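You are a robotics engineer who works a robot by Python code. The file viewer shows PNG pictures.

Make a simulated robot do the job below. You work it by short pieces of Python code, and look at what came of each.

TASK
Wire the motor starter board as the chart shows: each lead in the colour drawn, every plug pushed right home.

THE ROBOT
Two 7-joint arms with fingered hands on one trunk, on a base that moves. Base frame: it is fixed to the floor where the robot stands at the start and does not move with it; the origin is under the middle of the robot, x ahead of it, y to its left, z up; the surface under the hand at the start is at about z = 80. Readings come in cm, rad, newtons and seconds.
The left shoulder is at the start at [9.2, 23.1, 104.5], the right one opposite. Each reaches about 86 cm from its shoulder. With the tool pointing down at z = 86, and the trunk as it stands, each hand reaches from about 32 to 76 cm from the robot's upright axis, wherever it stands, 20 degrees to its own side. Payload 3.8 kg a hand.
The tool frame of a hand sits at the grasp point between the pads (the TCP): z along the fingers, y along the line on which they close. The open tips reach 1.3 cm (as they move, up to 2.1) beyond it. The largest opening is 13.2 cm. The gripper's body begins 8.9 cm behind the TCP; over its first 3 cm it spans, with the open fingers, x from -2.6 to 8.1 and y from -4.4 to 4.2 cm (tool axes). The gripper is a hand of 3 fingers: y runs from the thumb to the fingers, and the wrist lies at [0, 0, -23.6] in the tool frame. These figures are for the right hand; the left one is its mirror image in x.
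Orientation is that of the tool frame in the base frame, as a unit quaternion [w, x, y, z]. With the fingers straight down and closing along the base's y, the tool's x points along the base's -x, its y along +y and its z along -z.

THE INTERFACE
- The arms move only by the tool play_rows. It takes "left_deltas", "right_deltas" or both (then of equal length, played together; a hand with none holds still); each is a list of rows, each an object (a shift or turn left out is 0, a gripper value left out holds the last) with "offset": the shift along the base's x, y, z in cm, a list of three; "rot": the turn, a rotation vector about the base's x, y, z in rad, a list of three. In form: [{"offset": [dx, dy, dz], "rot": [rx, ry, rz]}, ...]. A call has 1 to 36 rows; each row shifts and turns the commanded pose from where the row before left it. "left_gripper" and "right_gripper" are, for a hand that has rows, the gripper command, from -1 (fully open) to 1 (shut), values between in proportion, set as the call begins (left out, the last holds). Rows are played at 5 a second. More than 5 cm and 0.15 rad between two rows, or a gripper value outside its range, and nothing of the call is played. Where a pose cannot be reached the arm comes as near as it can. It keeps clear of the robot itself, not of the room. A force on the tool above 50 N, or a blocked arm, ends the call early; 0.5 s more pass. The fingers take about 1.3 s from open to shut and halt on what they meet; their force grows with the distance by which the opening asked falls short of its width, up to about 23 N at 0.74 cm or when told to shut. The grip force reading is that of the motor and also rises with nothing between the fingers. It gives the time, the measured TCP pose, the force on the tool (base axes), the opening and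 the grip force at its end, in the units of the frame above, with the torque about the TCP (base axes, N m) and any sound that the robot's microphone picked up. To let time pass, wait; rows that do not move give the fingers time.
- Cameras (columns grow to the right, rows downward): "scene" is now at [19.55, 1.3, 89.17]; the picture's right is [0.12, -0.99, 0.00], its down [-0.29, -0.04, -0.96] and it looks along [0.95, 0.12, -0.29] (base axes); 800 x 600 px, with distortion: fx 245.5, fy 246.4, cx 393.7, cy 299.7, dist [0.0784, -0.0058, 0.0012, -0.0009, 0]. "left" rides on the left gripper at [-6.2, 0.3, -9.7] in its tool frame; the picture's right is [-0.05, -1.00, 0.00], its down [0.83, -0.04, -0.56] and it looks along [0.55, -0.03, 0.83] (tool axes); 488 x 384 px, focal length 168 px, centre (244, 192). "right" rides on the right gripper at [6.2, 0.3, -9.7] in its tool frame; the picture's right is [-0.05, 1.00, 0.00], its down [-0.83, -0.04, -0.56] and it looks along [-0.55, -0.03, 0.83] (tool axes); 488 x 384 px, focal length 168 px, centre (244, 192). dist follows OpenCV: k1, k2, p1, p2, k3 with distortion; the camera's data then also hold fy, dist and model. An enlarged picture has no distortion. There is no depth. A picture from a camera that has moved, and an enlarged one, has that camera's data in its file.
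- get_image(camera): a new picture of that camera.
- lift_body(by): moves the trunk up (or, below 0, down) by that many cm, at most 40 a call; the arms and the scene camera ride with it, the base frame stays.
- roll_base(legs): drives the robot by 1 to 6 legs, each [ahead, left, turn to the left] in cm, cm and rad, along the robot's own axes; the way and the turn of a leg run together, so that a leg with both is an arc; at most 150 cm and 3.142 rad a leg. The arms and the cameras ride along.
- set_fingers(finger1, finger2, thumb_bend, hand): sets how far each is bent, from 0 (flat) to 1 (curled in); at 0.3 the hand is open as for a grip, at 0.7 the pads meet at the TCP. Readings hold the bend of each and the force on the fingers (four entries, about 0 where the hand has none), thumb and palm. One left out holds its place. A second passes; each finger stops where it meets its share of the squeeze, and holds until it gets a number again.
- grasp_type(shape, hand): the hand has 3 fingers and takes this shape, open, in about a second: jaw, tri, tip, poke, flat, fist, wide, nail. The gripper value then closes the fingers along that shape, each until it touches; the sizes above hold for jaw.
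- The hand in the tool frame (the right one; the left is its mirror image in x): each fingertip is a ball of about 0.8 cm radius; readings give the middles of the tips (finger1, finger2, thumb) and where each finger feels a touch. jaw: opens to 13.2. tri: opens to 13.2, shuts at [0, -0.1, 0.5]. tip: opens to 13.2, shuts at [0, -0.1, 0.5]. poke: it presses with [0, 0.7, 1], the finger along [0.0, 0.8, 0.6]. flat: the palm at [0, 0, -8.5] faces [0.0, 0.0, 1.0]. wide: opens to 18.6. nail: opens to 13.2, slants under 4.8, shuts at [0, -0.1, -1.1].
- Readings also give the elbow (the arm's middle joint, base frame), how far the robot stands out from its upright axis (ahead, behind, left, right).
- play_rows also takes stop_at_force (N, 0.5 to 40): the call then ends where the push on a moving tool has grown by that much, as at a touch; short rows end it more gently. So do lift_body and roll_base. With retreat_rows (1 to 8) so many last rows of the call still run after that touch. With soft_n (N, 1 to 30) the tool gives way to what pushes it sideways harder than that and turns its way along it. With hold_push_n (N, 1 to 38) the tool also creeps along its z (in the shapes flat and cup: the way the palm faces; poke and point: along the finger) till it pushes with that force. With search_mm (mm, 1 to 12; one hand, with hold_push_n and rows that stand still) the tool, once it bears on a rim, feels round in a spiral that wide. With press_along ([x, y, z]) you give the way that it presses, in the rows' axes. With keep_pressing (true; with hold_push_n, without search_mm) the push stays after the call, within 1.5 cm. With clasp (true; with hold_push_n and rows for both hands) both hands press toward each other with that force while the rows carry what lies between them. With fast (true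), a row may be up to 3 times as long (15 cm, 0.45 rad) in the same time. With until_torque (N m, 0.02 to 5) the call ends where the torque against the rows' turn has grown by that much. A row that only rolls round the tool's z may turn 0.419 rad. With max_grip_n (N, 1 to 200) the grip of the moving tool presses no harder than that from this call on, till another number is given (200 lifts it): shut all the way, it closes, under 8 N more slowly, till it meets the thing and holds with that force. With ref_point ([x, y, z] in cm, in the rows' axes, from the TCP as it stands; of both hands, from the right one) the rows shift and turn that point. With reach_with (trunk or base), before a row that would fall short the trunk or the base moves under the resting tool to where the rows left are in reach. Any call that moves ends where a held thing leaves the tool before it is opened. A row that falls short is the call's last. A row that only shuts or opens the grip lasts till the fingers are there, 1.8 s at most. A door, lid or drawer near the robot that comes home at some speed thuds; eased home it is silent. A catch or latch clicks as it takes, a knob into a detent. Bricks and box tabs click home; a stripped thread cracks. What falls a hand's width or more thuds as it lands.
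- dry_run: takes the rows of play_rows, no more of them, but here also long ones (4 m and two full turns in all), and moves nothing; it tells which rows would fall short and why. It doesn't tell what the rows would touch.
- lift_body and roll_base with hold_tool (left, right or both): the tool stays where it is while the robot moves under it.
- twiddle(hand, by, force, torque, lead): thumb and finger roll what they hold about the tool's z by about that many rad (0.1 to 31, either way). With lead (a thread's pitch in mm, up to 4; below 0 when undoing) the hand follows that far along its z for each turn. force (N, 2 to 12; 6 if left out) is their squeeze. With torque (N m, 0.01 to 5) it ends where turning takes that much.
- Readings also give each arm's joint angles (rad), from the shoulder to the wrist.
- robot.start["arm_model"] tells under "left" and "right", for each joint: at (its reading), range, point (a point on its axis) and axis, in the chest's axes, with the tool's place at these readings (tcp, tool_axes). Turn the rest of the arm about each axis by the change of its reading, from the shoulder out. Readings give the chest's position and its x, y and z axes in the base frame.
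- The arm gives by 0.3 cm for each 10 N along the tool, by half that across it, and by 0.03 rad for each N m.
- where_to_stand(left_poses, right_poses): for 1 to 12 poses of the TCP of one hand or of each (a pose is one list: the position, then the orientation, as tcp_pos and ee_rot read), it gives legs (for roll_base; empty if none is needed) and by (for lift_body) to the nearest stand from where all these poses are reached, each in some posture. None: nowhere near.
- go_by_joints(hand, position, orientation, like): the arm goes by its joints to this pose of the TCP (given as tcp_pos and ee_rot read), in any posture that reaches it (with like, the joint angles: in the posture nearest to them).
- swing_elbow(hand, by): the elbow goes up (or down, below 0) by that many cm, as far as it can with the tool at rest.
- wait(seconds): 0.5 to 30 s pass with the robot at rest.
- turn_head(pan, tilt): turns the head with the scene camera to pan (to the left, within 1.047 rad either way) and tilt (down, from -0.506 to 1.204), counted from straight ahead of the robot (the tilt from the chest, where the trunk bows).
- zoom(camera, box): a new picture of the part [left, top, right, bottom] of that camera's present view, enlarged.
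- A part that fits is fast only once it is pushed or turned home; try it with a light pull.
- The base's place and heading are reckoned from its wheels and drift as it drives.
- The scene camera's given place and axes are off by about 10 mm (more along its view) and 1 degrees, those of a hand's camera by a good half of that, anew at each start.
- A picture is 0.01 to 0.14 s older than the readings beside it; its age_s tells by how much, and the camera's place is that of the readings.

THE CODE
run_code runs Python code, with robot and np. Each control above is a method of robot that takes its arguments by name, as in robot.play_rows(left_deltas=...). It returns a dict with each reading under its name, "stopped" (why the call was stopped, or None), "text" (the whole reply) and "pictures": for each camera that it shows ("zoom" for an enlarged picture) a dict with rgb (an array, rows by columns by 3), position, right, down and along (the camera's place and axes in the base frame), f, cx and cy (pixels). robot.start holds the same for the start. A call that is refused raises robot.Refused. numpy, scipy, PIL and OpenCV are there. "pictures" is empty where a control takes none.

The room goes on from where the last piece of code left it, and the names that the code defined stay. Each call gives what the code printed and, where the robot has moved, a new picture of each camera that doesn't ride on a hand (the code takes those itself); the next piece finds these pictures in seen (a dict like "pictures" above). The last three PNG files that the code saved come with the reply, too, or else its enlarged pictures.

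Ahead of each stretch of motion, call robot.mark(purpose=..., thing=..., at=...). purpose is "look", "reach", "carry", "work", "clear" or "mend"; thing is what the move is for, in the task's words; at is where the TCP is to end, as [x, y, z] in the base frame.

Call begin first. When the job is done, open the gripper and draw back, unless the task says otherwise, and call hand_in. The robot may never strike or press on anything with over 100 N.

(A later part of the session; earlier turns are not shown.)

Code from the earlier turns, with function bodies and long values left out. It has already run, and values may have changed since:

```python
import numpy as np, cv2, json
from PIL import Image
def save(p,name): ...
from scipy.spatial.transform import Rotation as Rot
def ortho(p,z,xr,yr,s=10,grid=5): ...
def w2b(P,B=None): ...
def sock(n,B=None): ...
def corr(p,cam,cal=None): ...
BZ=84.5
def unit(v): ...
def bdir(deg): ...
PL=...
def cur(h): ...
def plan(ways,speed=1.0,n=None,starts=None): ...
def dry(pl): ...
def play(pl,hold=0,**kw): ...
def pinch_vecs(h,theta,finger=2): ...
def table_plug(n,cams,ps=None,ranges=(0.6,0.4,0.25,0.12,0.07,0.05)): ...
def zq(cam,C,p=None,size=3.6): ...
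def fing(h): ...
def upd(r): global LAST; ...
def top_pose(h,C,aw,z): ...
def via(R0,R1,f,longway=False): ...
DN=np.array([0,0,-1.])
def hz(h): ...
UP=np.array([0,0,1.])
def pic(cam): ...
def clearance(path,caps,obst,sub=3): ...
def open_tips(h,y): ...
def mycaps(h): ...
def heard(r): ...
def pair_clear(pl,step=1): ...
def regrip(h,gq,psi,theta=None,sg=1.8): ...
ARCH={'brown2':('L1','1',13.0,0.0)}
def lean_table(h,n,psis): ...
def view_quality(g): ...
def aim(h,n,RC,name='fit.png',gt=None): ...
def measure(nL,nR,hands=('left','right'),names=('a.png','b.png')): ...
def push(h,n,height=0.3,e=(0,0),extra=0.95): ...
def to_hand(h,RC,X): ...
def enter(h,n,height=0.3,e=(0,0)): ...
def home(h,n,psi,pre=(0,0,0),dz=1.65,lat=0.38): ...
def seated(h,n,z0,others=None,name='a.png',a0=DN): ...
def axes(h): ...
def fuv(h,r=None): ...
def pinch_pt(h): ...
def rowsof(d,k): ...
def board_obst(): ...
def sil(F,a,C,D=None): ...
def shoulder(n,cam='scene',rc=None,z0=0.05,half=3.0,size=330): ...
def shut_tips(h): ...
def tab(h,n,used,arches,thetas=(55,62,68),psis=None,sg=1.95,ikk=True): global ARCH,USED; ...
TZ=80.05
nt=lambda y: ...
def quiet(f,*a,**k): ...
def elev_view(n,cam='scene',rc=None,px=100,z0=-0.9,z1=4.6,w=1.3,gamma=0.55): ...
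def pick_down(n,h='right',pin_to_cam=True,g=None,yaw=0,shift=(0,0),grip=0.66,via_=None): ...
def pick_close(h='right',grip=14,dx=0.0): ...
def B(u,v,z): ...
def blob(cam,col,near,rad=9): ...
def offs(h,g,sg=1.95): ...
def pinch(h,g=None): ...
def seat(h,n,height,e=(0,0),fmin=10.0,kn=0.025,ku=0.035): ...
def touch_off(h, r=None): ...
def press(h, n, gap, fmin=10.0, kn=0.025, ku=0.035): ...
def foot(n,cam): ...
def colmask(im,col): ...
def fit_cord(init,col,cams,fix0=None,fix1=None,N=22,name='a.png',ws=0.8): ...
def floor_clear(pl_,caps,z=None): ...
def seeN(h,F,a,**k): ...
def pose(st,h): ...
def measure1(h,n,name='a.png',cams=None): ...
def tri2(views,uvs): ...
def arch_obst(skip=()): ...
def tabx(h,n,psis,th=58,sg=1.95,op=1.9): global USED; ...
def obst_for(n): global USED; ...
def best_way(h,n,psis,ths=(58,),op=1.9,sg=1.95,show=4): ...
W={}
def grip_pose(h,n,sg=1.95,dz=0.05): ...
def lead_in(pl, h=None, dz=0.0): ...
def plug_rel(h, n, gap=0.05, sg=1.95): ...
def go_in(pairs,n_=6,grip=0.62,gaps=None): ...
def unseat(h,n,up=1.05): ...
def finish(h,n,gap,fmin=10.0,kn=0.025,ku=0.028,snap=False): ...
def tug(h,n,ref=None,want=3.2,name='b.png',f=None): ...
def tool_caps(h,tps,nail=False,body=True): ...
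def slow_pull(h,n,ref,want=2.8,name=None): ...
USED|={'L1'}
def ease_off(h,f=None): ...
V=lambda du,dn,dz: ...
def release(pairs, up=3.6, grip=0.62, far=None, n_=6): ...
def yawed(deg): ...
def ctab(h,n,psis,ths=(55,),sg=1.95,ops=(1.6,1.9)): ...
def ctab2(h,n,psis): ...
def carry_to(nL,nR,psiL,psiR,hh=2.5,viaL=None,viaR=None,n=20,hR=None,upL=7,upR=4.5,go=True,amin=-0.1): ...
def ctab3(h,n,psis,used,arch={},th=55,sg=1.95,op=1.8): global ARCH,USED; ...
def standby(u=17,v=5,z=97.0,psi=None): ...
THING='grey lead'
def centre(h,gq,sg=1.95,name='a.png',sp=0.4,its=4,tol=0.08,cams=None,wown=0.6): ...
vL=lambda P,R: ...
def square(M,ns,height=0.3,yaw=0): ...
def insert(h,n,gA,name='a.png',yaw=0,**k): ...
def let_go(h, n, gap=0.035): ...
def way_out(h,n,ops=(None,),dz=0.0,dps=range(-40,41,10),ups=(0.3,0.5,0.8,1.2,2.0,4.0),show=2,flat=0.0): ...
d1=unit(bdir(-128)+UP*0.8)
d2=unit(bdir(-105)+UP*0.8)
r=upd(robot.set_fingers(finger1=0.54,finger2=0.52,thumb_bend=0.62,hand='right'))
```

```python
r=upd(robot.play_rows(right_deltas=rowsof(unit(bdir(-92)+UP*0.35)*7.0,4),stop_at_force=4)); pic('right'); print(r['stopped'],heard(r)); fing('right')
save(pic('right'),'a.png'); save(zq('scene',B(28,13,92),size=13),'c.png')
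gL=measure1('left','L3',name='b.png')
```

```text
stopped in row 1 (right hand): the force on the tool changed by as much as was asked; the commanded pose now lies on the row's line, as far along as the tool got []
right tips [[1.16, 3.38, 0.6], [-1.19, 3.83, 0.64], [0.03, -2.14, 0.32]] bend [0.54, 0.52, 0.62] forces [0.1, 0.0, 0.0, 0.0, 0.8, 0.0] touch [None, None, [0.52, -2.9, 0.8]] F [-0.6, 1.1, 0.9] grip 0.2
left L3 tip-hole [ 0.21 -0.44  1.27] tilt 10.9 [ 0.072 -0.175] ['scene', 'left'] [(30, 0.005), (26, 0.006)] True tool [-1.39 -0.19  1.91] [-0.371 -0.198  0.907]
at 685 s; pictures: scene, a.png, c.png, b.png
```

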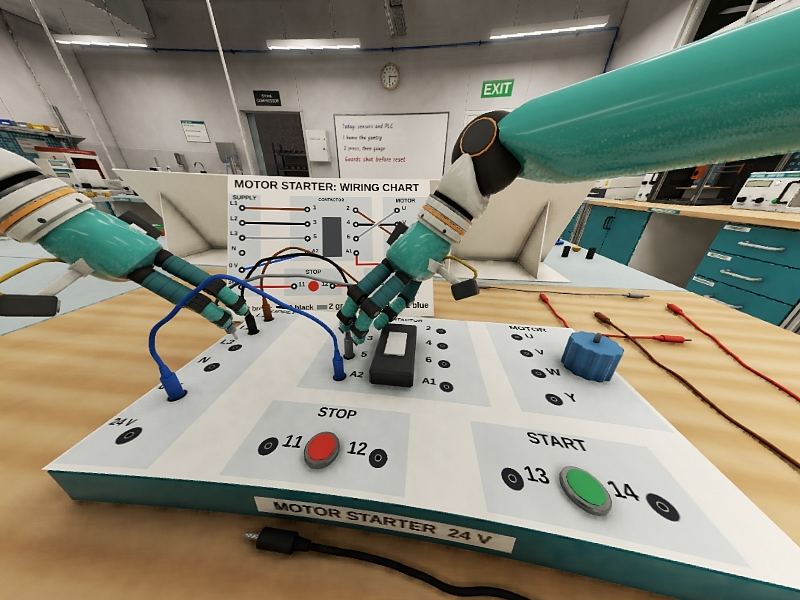

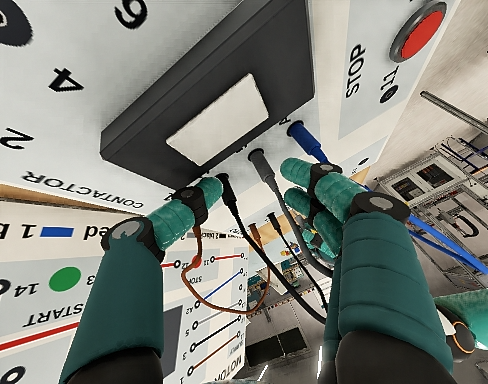

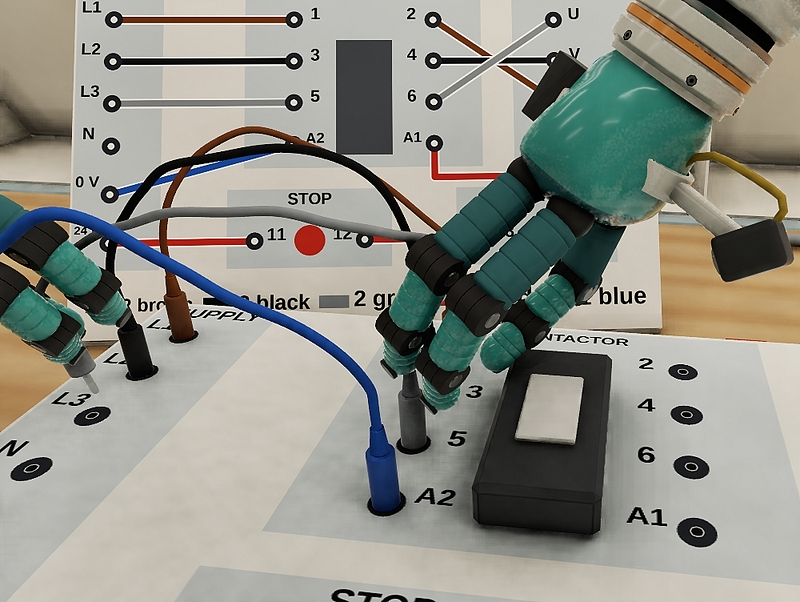

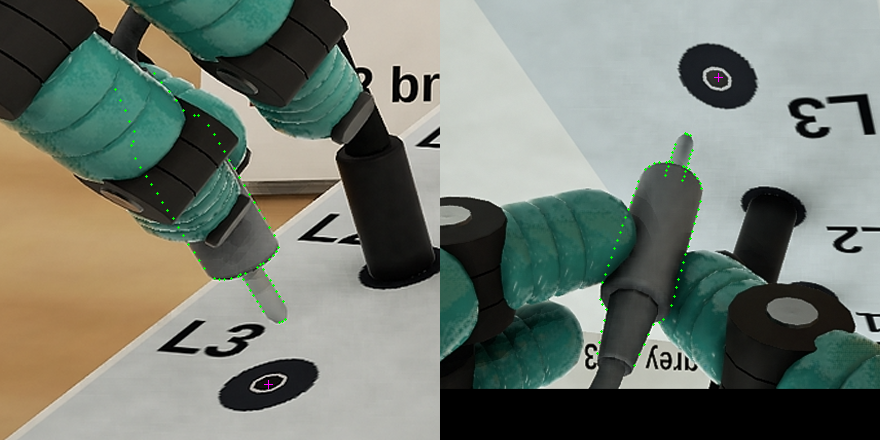

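```python
r=upd(robot.play_rows(right_deltas=rowsof(bdir(0)*0.7+UP*0.9+bdir(-90)*0.3,1)+rowsof(bdir(0)*0.7+UP*1.0+bdir(-90)*3.0,2)+rowsof(UP*1.2+bdir(-90)*4.0,2),stop_at_force=4)); pic('right'); print(r['stopped'],heard(r)); fing('right')
save(pic('right'),'a.png'); save(zq('scene',B(28,13,92),size=13),'c.png')
gL=measure1('left','L3',name='b.png'); fing('left')
```

```text
None []
right tips [[1.16, 3.38, 0.6], [-1.19, 3.83, 0.64], [0.03, -2.14, 0.32]] bend [0.54, 0.52, 0.62] forces [0.1, 0.1, 0.0, 0.1, 0.0, 0.0] touch None F [-0.8, 0.9, 0.3] grip 0.0
left L3 tip-hole [ 0.22 -0.48  1.24] tilt 11.1 [ 0.073 -0.179] ['scene', 'left', 'right'] [(31, 0.005), (26, 0.004), (14, 0.012)] True tool [-1.39 -0.19  1.95] [-0.369 -0.196  0.908]
left tips [[-1.18, 1.25, 0.36], [1.13, 2.11, 0.47], [-0.02, -0.83, 0.26]] bend [0.69, 0.62, 0.69] forces [13.1, 0.0, 0.0, 0.0, 13.3, 0.0] touch [[-0.9, 0.85, 0.35], None, [-0.37, -0.29, 0.24]] F [0.1, -0.3, 0.8] grip 12.8
at 689 s; pictures: scene, a.png, c.png, b.png
```

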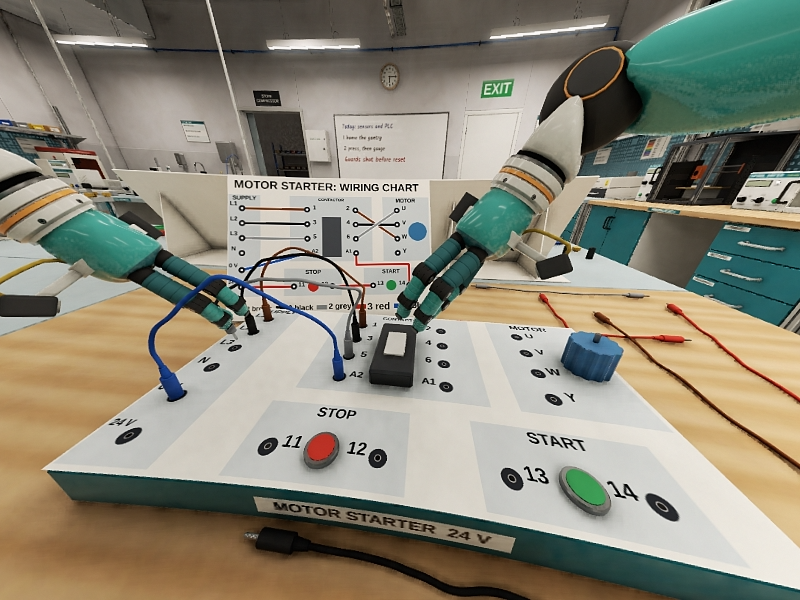

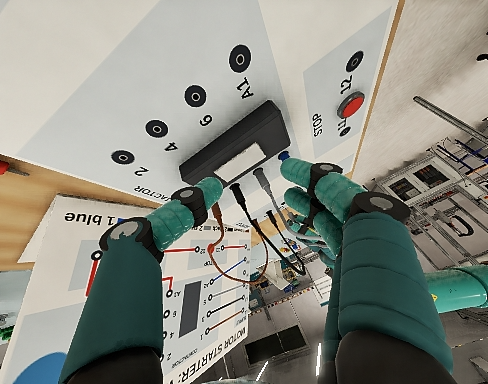

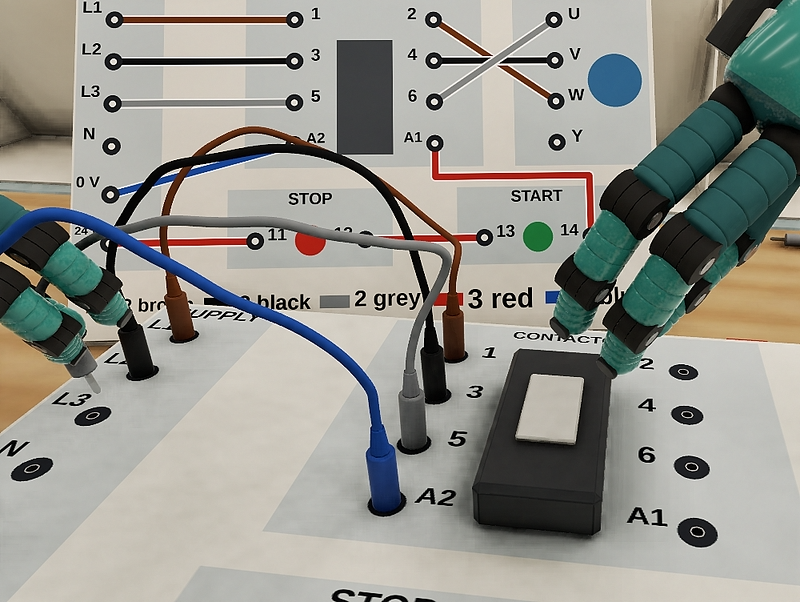

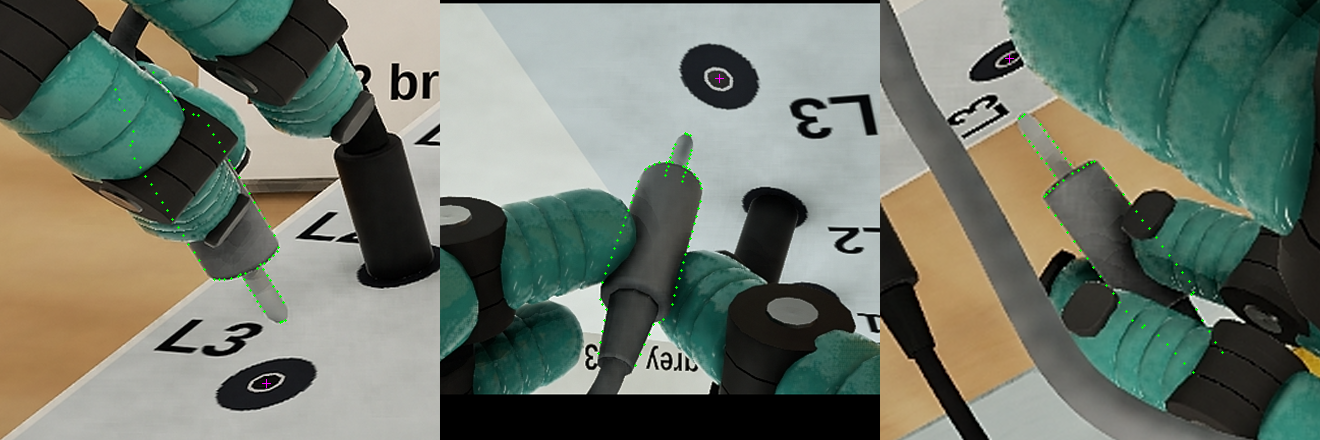

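```python
TH=58; ctab2('left','L3',(45,52,60))
ok,g2=insert('left','L3',gL,ku=0.018,kn=0.02,fmin=8.4); print(ok); fing('left')
Image.fromarray(np.hstack([elev_view('L3',c) for c in ('scene','left')])).save('b.png')
```

```text
45 ik 0.0 0.63  1.66 c10 @(44.0,17.0) cord  2.03 c10
  52 ik 0.0 0.67  1.54 c10 @(44.0,17.0) cord  1.92 c10
  60 ik 0.0 0.73  1.43 c10 @(44.0,17.0) cord  1.80 c10
left L3 tip-hole [-0.02  0.01  0.32] tilt 0.7 [ 0.002 -0.012] ['scene', 'left', 'right'] [(28, 0.006), (25, 0.006), (10, 0.012)] True tool [-1.38 -0.18  1.95] [-0.363 -0.192  0.912]
left L3 entry pinch moved [ 0.02 -0.25] gap~ 0.48 F [1.2 0.3 4.7] None [] [14.1, 12.9] off 0.15
left L3 push pinch moved [ 0.14 -0.03] gap~ -0.1 F [0.4 0.2 8.5] None ['heard: snap'] [14.9, 14.3] off -0.08
True
left tips [[-1.16, 1.29, 0.21], [1.13, 2.11, 0.47], [0.0, -0.66, 0.22]] bend [0.68, 0.62, 0.7] forces [14.9, 0.0, 0.1, 0.0, 14.3, 0.0] touch [[-0.92, 0.95, 0.24], None, [-0.27, -0.12, 0.19]] F [-0.4, 0.04, 8.53] grip 15.0
at 694 s; pictures: scene, a.png, b.png
```

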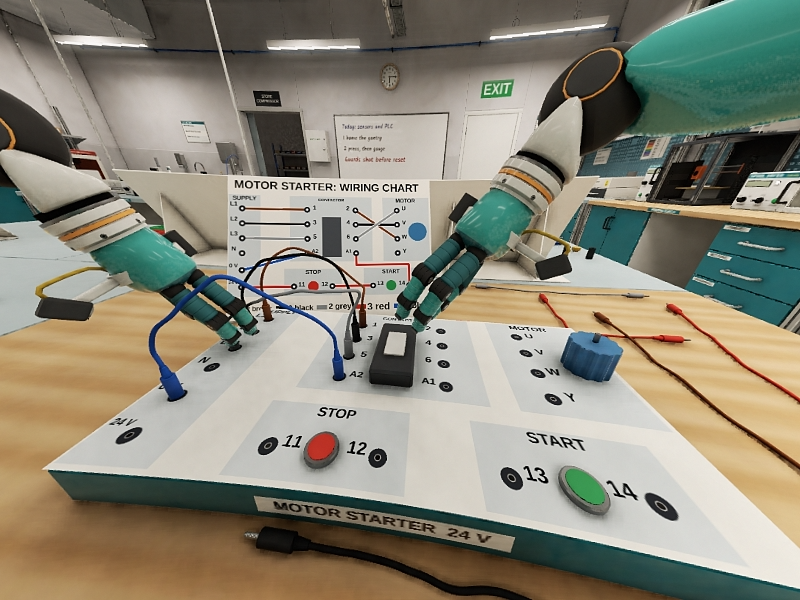

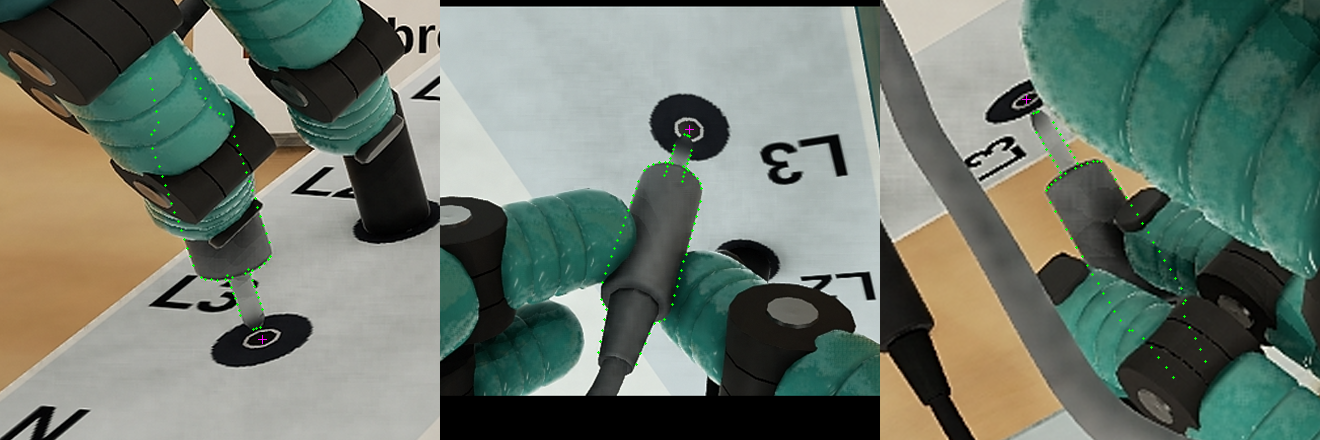

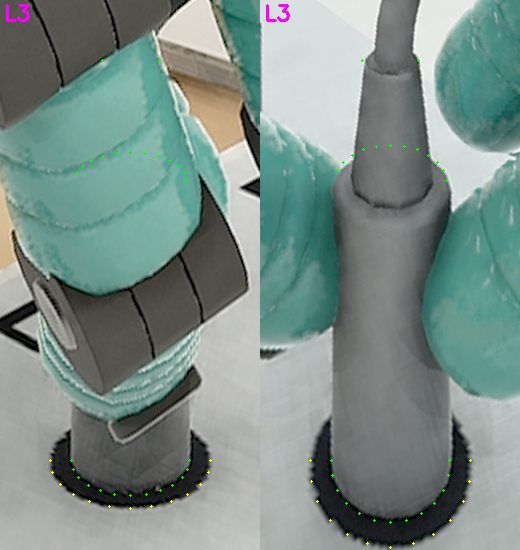

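```python
def more(h,dz=0.2):
    uw,nw=axes(h); f=fuv(h); b=(np.clip(0.10*f[0],-0.15,0.15),np.clip(0.04*f[1],-0.08,0.08))
    r=upd(robot.play_rows(**{h+'_deltas':rowsof(uw*(-0.03+b[0])+nw*(0.02+b[1])+[0,0,-dz],2)+[{}]*2})); print('more',fuv(h).round(1),heard(r),r['stopped'])
def ease_push(h,keep=3.0):
    uw,nw=axes(h); f=fuv(h); df=max(f[2]-keep,0)
    r=upd(robot.play_rows(**{h+'_deltas':rowsof(nw*(-0.012*df)+[0,0,df/17.5],2)})); pic(h); print('eased',fuv(h).round(1))
def back_out(h,n,legs,grip,stop=4):
    P=cur(h)[0]; robot.mark(purpose='clear',thing=THING,at=[float(x) for x in P+sum(legs)])
    rows=[{}]
    for d in legs: rows+=rowsof(d,max(1,int(round(np.linalg.norm(d)/1.5))))
    r=upd(robot.play_rows(**{h+'_deltas':rows,h+'_gripper':grip},stop_at_force=stop)); pic(h); USED.add(n); print('back out:',r['stopped'],heard(r),(cur(h)[0]-P).round(1)); fing(h); return not r['stopped']
more('left'); wo=way_out('left','L3',ops=(2.5,),dz=0.5,flat=0.05,show=3)
ease_push('left'); ok=back_out('left','L3',[wo[2.5]*3,unit(bdir(55)+UP*0.7)*4],0.48)
save(pic('left'),'a.png'); save(zq('scene',B(40,11,91),size=13),'c.png')
Image.fromarray(np.hstack([elev_view(n,c) for n,c in (('L3','scene'),('L3','left'),('L2','left'),('5','scene'),('3','scene'),('A2','scene'))])).save('b.png')
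```

```text
more [ 4.6 -0.7  8.8] [] stopped in row 4 (left hand): the held thing left the tool; the commanded pose is now the measured one
left L3 op 2.5 psi 51 (0.8, (1.88, 2.41, 0.51))
left L3 op 2.5 psi 41 (0.8, (1.88, 1.94, 0.88))
left L3 op 2.5 psi 51 (1.2, (1.81, 2.77, 0.88))
eased [-1.1  1.1 -5.5]
back out: None [] [-2.6  5.   4.3]
left tips [[-1.17, 2.57, 0.46], [1.27, 2.56, 0.48], [0.05, -2.74, 0.51]] bend [0.6, 0.6, 0.6] forces [0.0, 0.0, 0.1, 0.0, 0.0, 0.0] touch None F [1.0, -0.2, 0.0] grip 0.1
at 700 s; pictures: scene, a.png, c.png, b.png
```

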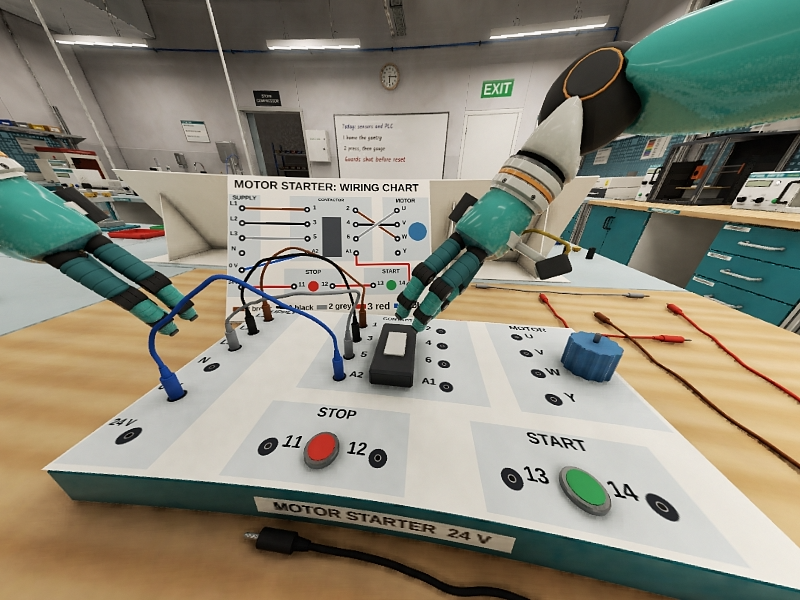

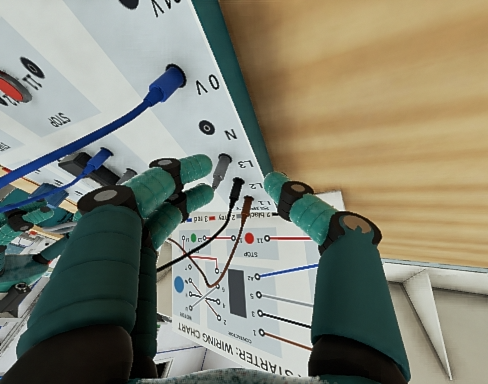

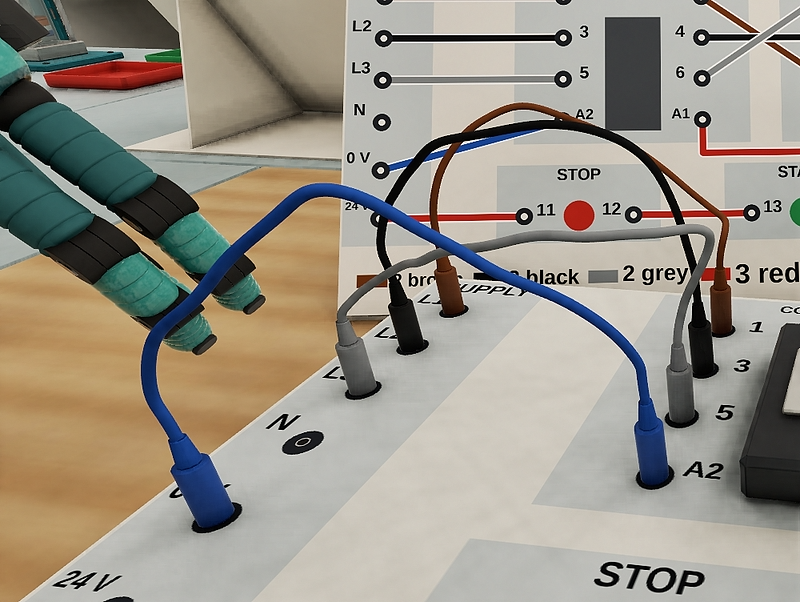

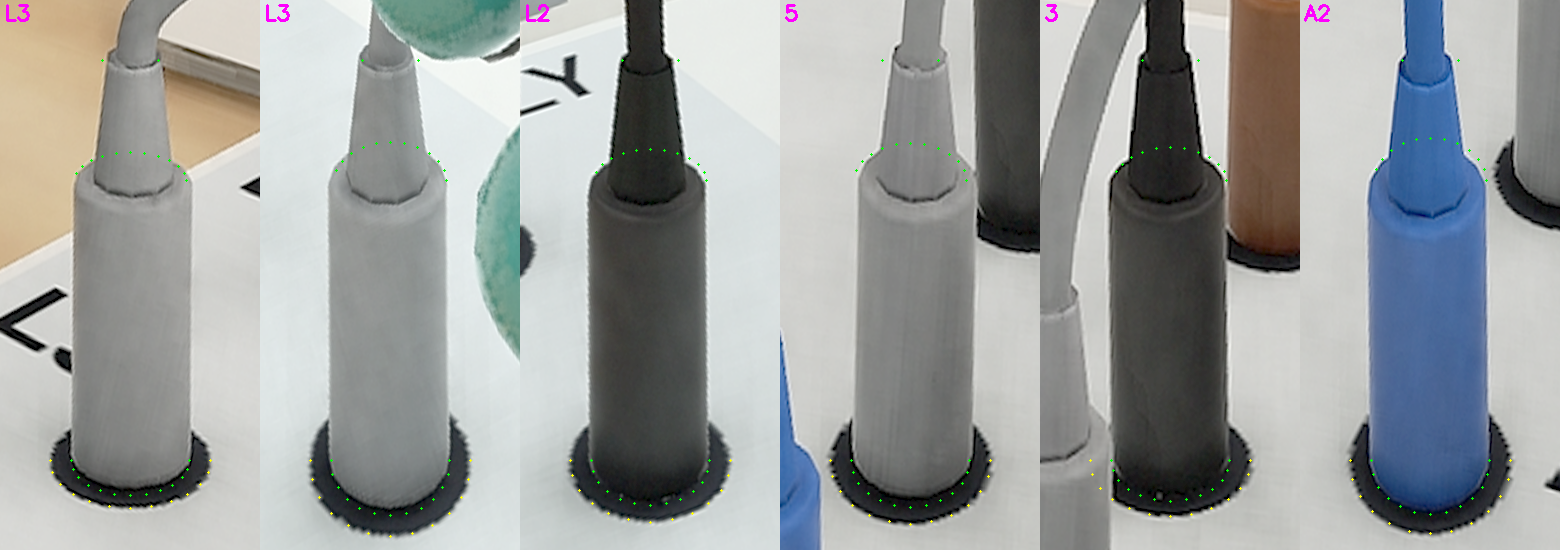

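```python
TH=55; W['L3']=dict(psi=52,th=55,d=unit(bdir(50)+UP*0.8)*1.3)
go_in({'left':'L3'},n_=7,grip=0.6,gaps={'L3':0.07})
r=pinch('left'); print('off',touch_off('left'))
def repress(h,n,f_to=10.0,ku=0.018,kn=0.02):
    pic(h); uw,nw=axes(h); f=fuv(h); b=(np.clip(0.10*f[0],-0.15,0.15),np.clip(0.04*f[1],-0.08,0.08)); df=f_to-f[2]
    robot.mark(purpose='work',thing=f'{THING}: press the plug home in {n}',at=[float(x) for x in cur(h)[0]-[0,0,0.3]])
    r=upd(robot.play_rows(**{h+'_deltas':rowsof(uw*(-ku*df+b[0])+nw*(kn*df+b[1])+[0,0,-0.075*df],4)+[{}]*2})); pic(h); print(h,n,'pressed',fuv(h).round(1),r['stopped'],heard(r),r[h+'_finger forces'][::4]); return r
if abs(touch_off('left'))<0.25: r=repress('left','L3')
Image.fromarray(np.hstack([elev_view('L3',c) for c in ('scene','left')])).save('b.png')
```

```text
None [[None, [1.0, 1.03, 0.29], None]]
left L3 off (a,n,u) [ 0.74 -0.39 -0.01] 1
left L3 off (a,n,u) [-0.65  0.51 -0.  ]
left tips [[-1.16, 0.81, 0.13], [1.22, 2.17, 0.56], [0.03, -0.93, 0.5]] bend [0.71, 0.62, 0.7] forces [10.3, 0.0, 0.0, 0.0, 8.5, 0.1] touch [[-1.05, 0.33, 0.04], None, [-0.58, -0.59, 0.07]] F [-0.46, -2.35, -0.05] grip 9.3
off 0.6105994126487496
at 705 s; pictures: scene, b.png
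```

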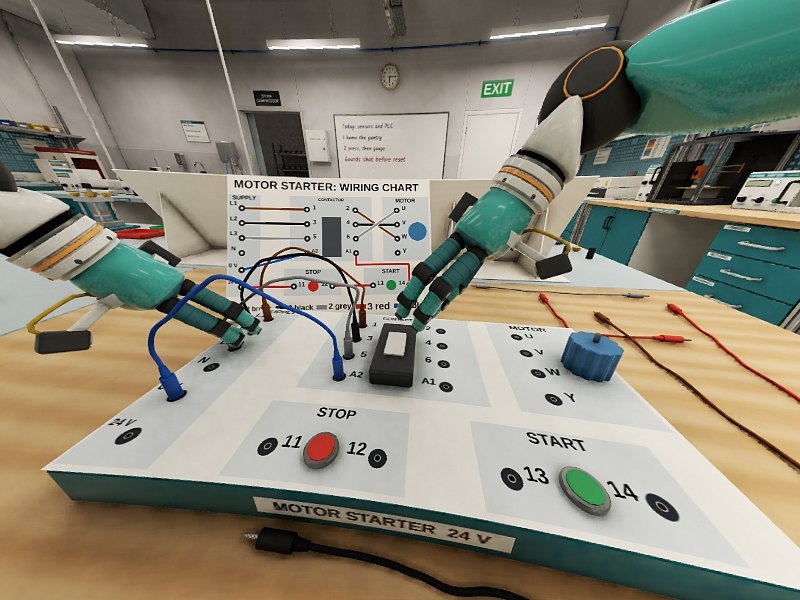

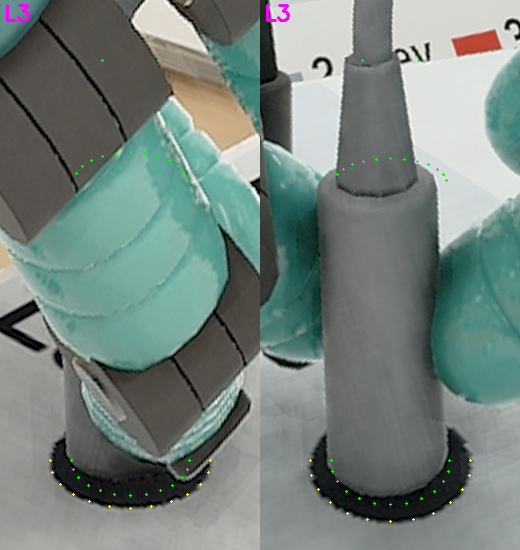

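```python
P,R=cur('left'); a_,n_,u_,c_=pinch_vecs('left',TH,1); d=R@(-0.65*a_+0.5*n_)
robot.mark(purpose='mend',thing='grey lead: centre the pinch on the plug in L3',at=[float(x) for x in P+d])
r=upd(robot.play_rows(left_deltas=[{}]+rowsof(d,2)+[{}]*2,left_gripper=0.6)); fing('left')
g=seeN('left',sock('L3')+[0,0,0.07],DN,sp=0.2,cams=('left',)); offs('left',g); print(plug_rel('left','L3',0.07)[1:])
```

```text
left tips [[-1.2, 2.12, 0.52], [1.14, 2.25, 0.51], [0.04, -2.22, 0.46]] bend [0.62, 0.62, 0.62] forces [0.1, 0.0, 0.0, 0.0, 0.0, 0.0] touch None F [0.11, 0.36, -0.21] grip 0.2
left ['left'] F [61.32 59.45 84.61] a [-0.241  0.163 -0.957] [54] 0.52 score 51 vs own view 0.0
off (a,n,u) [ 0.03  0.12 -0.02] angle 16.5
(array([-0.04061743,  0.05082488,  0.00841634]), 1)
at 706 s; pictures: scene, a.png
```

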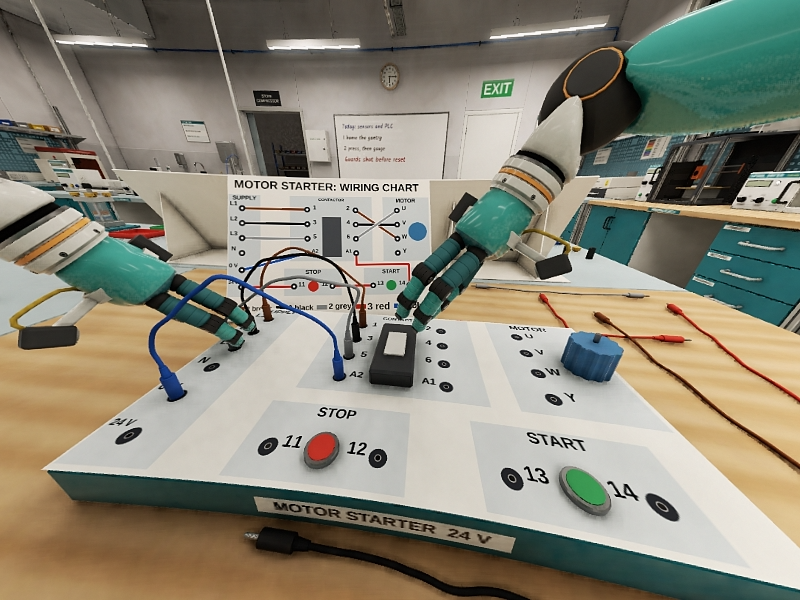

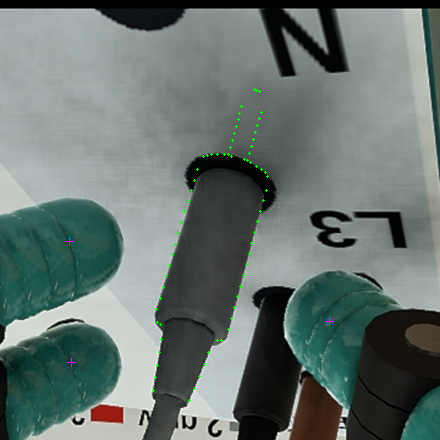

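```python
r=pinch('left'); o=touch_off('left'); print('off',o)
if abs(o)<0.25: r=repress('left','L3')
Image.fromarray(np.hstack([elev_view('L3',c) for c in ('scene','left')])).save('b.png')
```

```text
left tips [[-1.21, 0.95, 0.17], [1.22, 2.09, 0.51], [0.02, -1.03, 0.57]] bend [0.7, 0.62, 0.7] forces [12.1, 0.1, 0.1, 0.0, 13.6, 0.0] touch [[-0.86, 0.58, 0.31], None, [-0.29, -0.41, 0.44]] F [0.07, -0.23, 0.34] grip 13.0
off -0.16891199655309727
left L3 pressed [ 0.2 -0.6  8.3] None [] [14.1, 14.3]
at 709 s; pictures: scene, b.png
```

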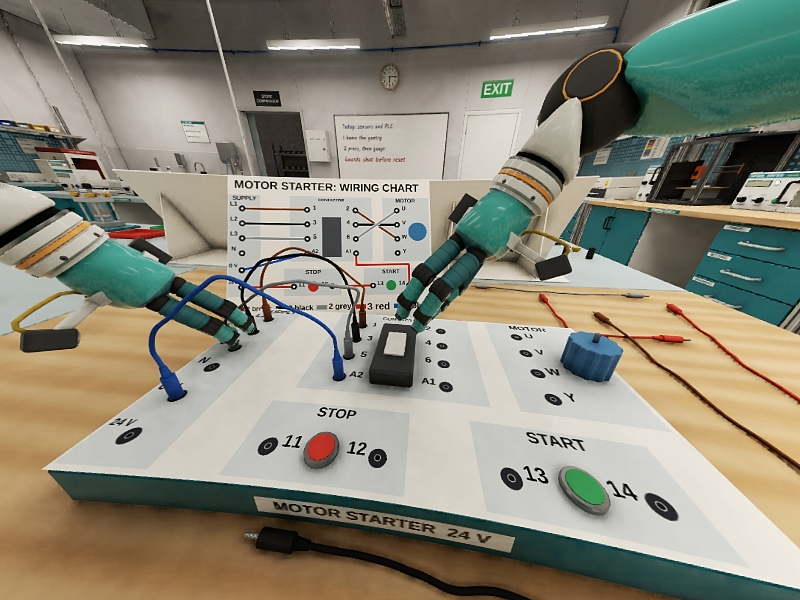

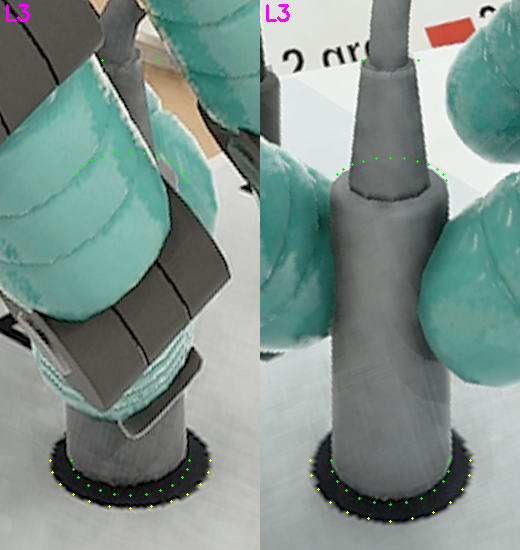

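```python
more('left',0.2); fing('left')
Image.fromarray(np.hstack([elev_view('L3',c) for c in ('scene','left')])).save('b.png')
```

```text
more [-0.5 -0.2  8.7] [] None
left tips [[-1.21, 1.22, 0.18], [1.22, 2.09, 0.51], [-0.05, -0.81, 0.42]] bend [0.69, 0.62, 0.71] forces [14.4, 0.1, 0.1, 0.0, 14.6, 0.1] touch [[-0.92, 0.85, 0.24], None, [-0.29, -0.3, 0.42]] F [0.57, 0.07, 8.73] grip 14.7
at 710 s; pictures: scene, b.png
```

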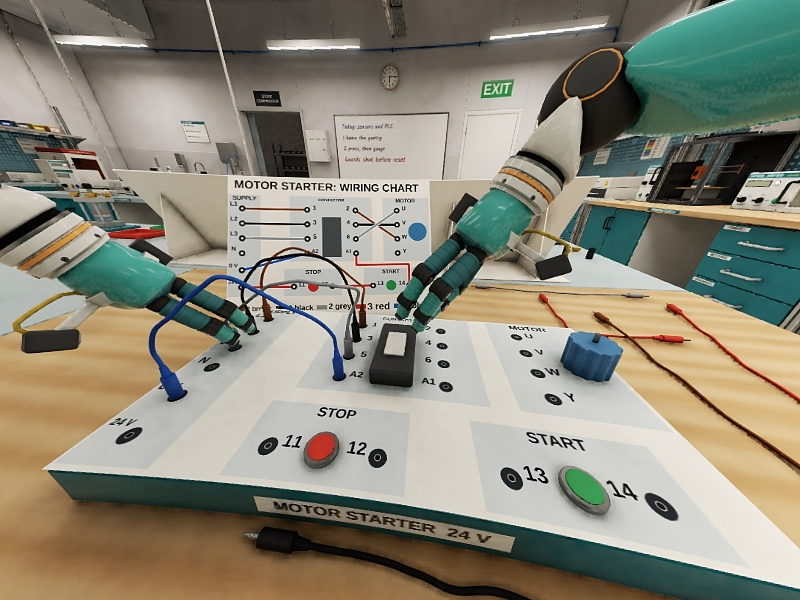

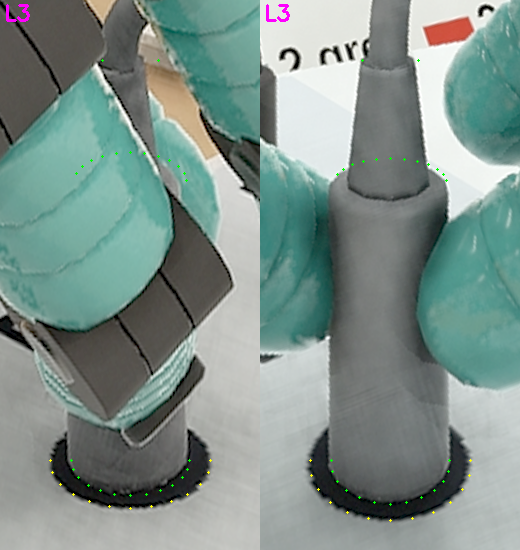

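```python
def ease_push(h,keep=5.0):
    if LAST['stopped']: print('no easing'); return
    uw,nw=axes(h); f=fuv(h); df=max(f[2]-keep,0)
    if df>1: r=upd(robot.play_rows(**{h+'_deltas':rowsof(nw*(-0.012*df)+[0,0,df/19],1)})); pic(h); print('eased',fuv(h).round(1))
ease_push('left'); ok=back_out('left','L3',[unit(bdir(45)+UP*0.9)*3,unit(bdir(65)+UP*0.8)*4],0.48)
ARCH['grey1']=('L3','5',9.5,0.0); USED|={'L3','5'}
save(zq('scene',B(40,11,91),size=13),'c.png')
Image.fromarray(np.hstack([elev_view(n,c) for n,c in (('L3','scene'),('L3','left'),('L2','left'),('5','scene'),('0V','scene'),('0V','left'))])).save('b.png')
```

```text
eased [-0.  -1.   5.3]
back out: None [] [-2.  5.  4.]
left tips [[-1.18, 2.54, 0.48], [1.23, 2.5, 0.48], [0.08, -2.59, 0.55]] bend [0.6, 0.59, 0.6] forces [0.0, 0.2, 0.0, 0.0, 0.0, 0.0] touch None F [-0.7, -0.2, 0.2] grip 0.1
at 715 s; pictures: scene, c.png, b.png
```

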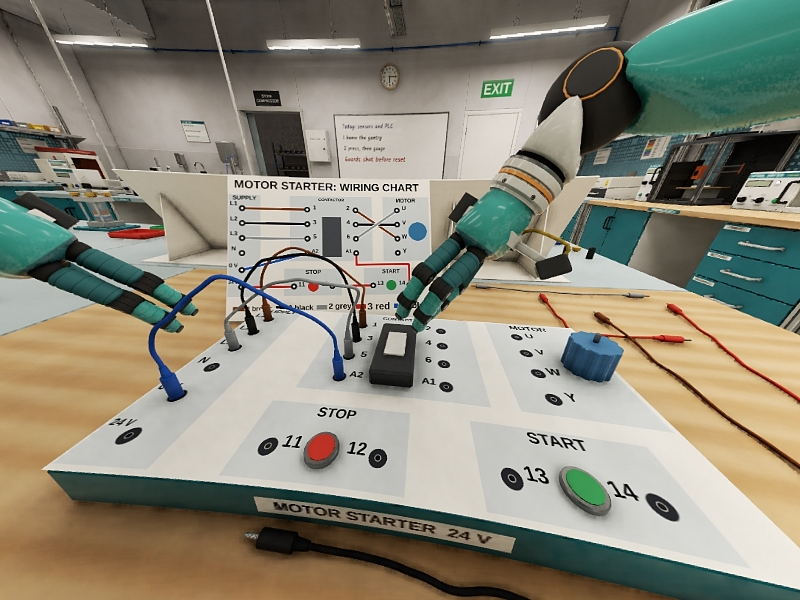

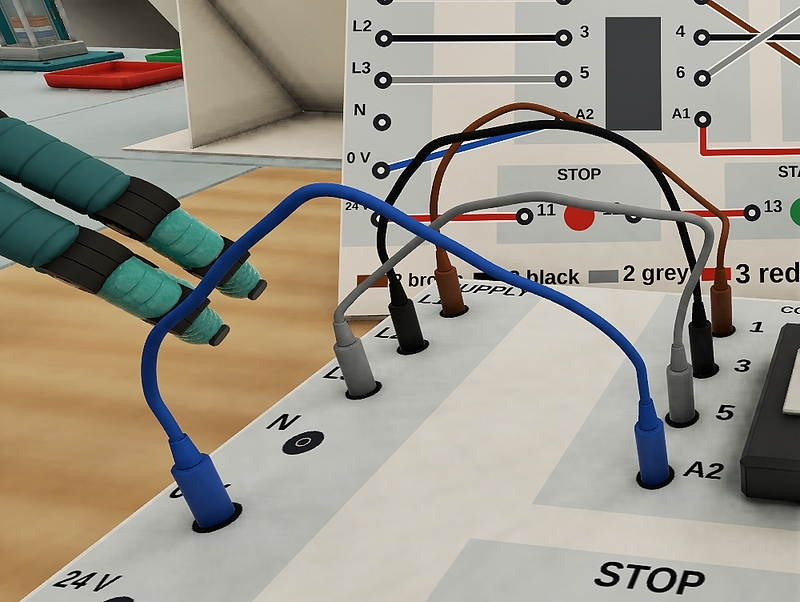

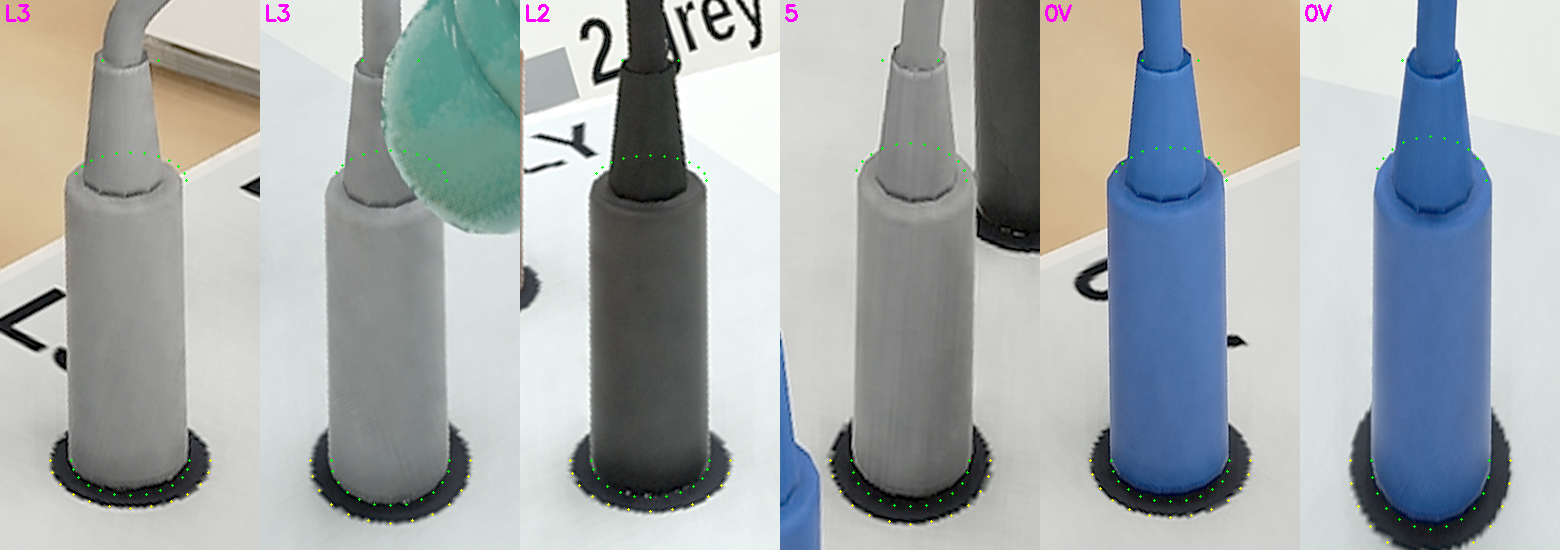

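```python
THING='black lead'; TH=55; PSI_L=85; PSI_R=-80
PL['black1']=(np.array([34.23,12.93]),np.array([-0.213,-0.977])); c,a=PL['black1']; ag=a
Pg,Rg=top_pose('right',c,yawed(30),0); Ph=np.r_[c[0]-1.0,c[1]-1.5,TZ+8.5]
P0,R0=cur('right'); Pl0,Rl0=cur('left'); Ps,Rs=standby()
print(w2b(P0),w2b(Pl0))
pl=plan({'right':[(B(11,10,96),via(R0,Rg,0.25)),(B(-3,-1,94.5),via(R0,Rg,0.85)),(Ph,Rg)],'left':[(Pl0+[0,0,7]+bdir(110)*1.5,Rl0),(B(46,9,104),via(Rl0,Rs,0.3)),(B(35,5,106),via(Rl0,Rs,0.8)),(Ps,Rs)]})
t=dry(pl); print(len(pl['right'][0]),t,pair_clear(pl)); cl=[(clearance(pl[h],mycaps(h),board_obst())[0],clearance(pl[h],mycaps(h),arch_obst())[0]) for h in pl]; print(cl)
assert 'every row' in t and np.min(cl)>0.8
robot.mark(purpose='reach',thing='black lead: its plug on the bench',at=[float(x) for x in Ph])
r=play(pl,left_gripper=0.6,right_gripper=0.2); assert not r['stopped']
r=upd(robot.grasp_type(shape='nail',hand='right'))
g=table_plug('black1',['right'],ranges=(0.8,0.6,0.4,0.25,0.12,0.07,0.05))
p=pic('right'); save(p,'a.png'); pc=corr(p,'right')
Image.fromarray(np.hstack([ortho(pc,z,(24,46),(0,26),s=25,grid=5) for z in (TZ+0.5,BZ)])).save('b.png')
print(w2b(g['F']-1.4*g['a']),PL['black1'])
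```

```text
[17.35342606 13.44993733  7.30112063] [48.64157865 10.59227287  6.36923936]
14 every row is in reach (22.2, 13)
[(3.57, 7.07), (2.52, 2.5)]
right at [33.32 11.4  88.49] off [ 0.09 -0.03 -0.06] ang 0.12 F [-0.1, -0.3, -0.6] q [ 1.39  1.48 -1.48  2.46  1.39 -1.24 -1.28]
left at [ 45.99  40.15 101.86] off [-0.24 -0.11 -0.17] ang 0.24 F [0.0, 0.4, -0.1] q [ 1.34  1.2  -0.96  2.34 -1.58  1.04  2.11]
['stops so far: 1, the hardest at 54 N']
black1 F [33.92 11.42 80.39] a [-0.22  -0.975 -0.011] [69] 0.29
[-6.69020257 -5.08181327 -4.09120856] (array([34.22458839, 12.78554368]), array([-0.22030898, -0.97536308]))
at 719 s; pictures: scene, fit.png, a.png, b.png
```

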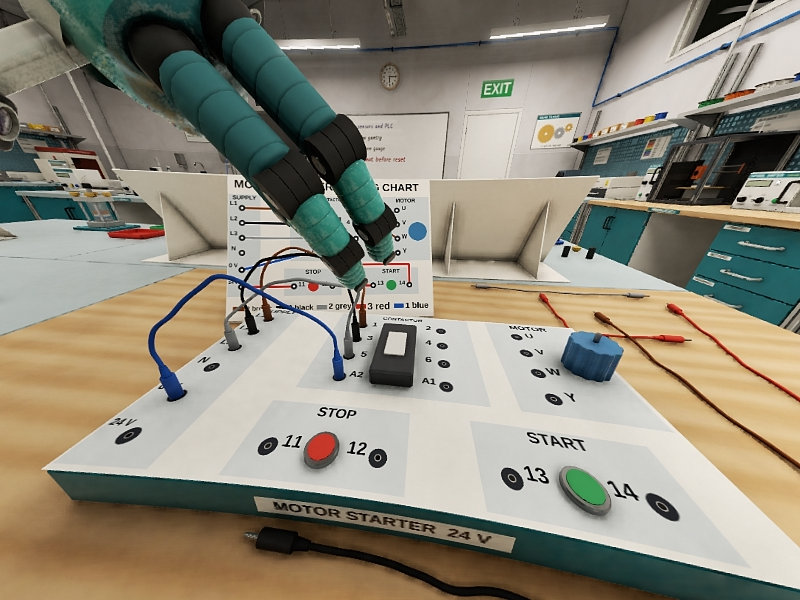

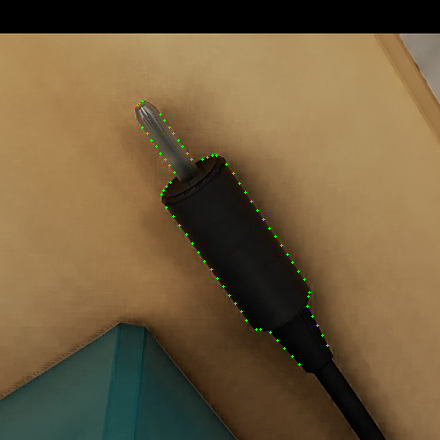

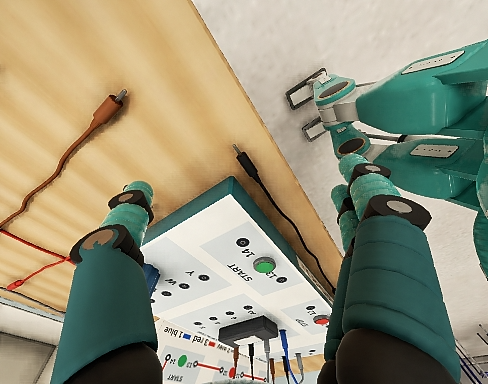

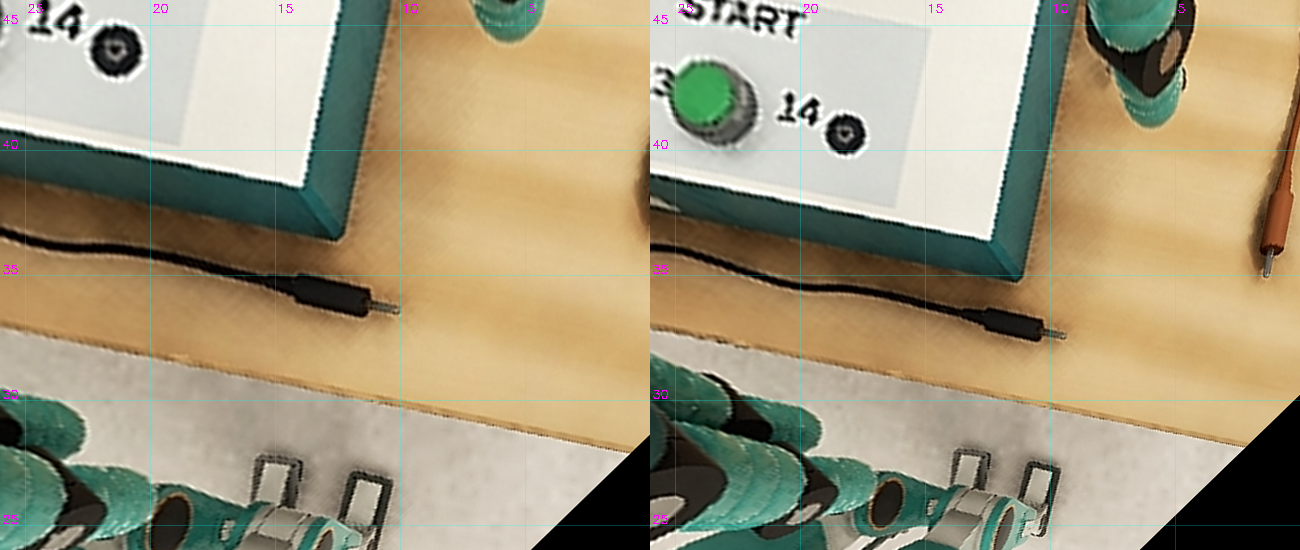

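```python
g=pick_down('black1',g=g,yaw=-33,shift=(0.15,0.25),grip=0.55)
Image.fromarray(hz('right')).save('a.png')
```

```text
right at [33.55 13.01 80.73] off [-0.34  0.09 -0.2 ] ang 0.36 F [0.6, 0.1, 0.1] q [ 1.23  1.3  -1.55  2.35  1.14 -1.19 -1.12]
['stops so far: 1, the hardest at 54 N']
black1 F [33.85 11.53 80.49] a [-0.229 -0.973  0.01 ] [69] 0.44
corr [ 0.06 -0.03 -1.16] plug z 0.42 [[1.26, 2.18, -1.09], [-1.3, 2.22, -1.0], [0.03, -2.61, -1.24]]
STOPPED stopped in row 6 (right hand): the force on the tool changed by as much as was asked; the commanded pose now lies on the row's line, as far along as the tool got
right at [33.81 13.1  79.84] off [-0.03  0.08  0.63] ang 0.26 F [1.4, 0.3, -0.4] q [ 1.22  1.28 -1.56  2.33  1.13 -1.18 -1.12]
['stops so far: 1, the hardest at 54 N', "stopped in row 6 (right hand): the force on the tool changed by as much as was asked; the commanded pose now lies on the row's line, as far along as the tool got"]
right tips [[1.15, 2.3, -1.15], [-1.19, 2.3, -1.17], [0.03, -2.42, -1.23]] bend [0.66, 0.66, 0.5] forces [0.1, 0.0, 0.1, 0.0, 0.2, 0.1] touch None F [1.4, 0.3, -0.4] grip 0.1
tips over bench [0.85 0.86 0.92]
plug centre in tool [ 0.04 -0.37 -0.73]
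at 723 s; pictures: scene, fit.png, a.png
```

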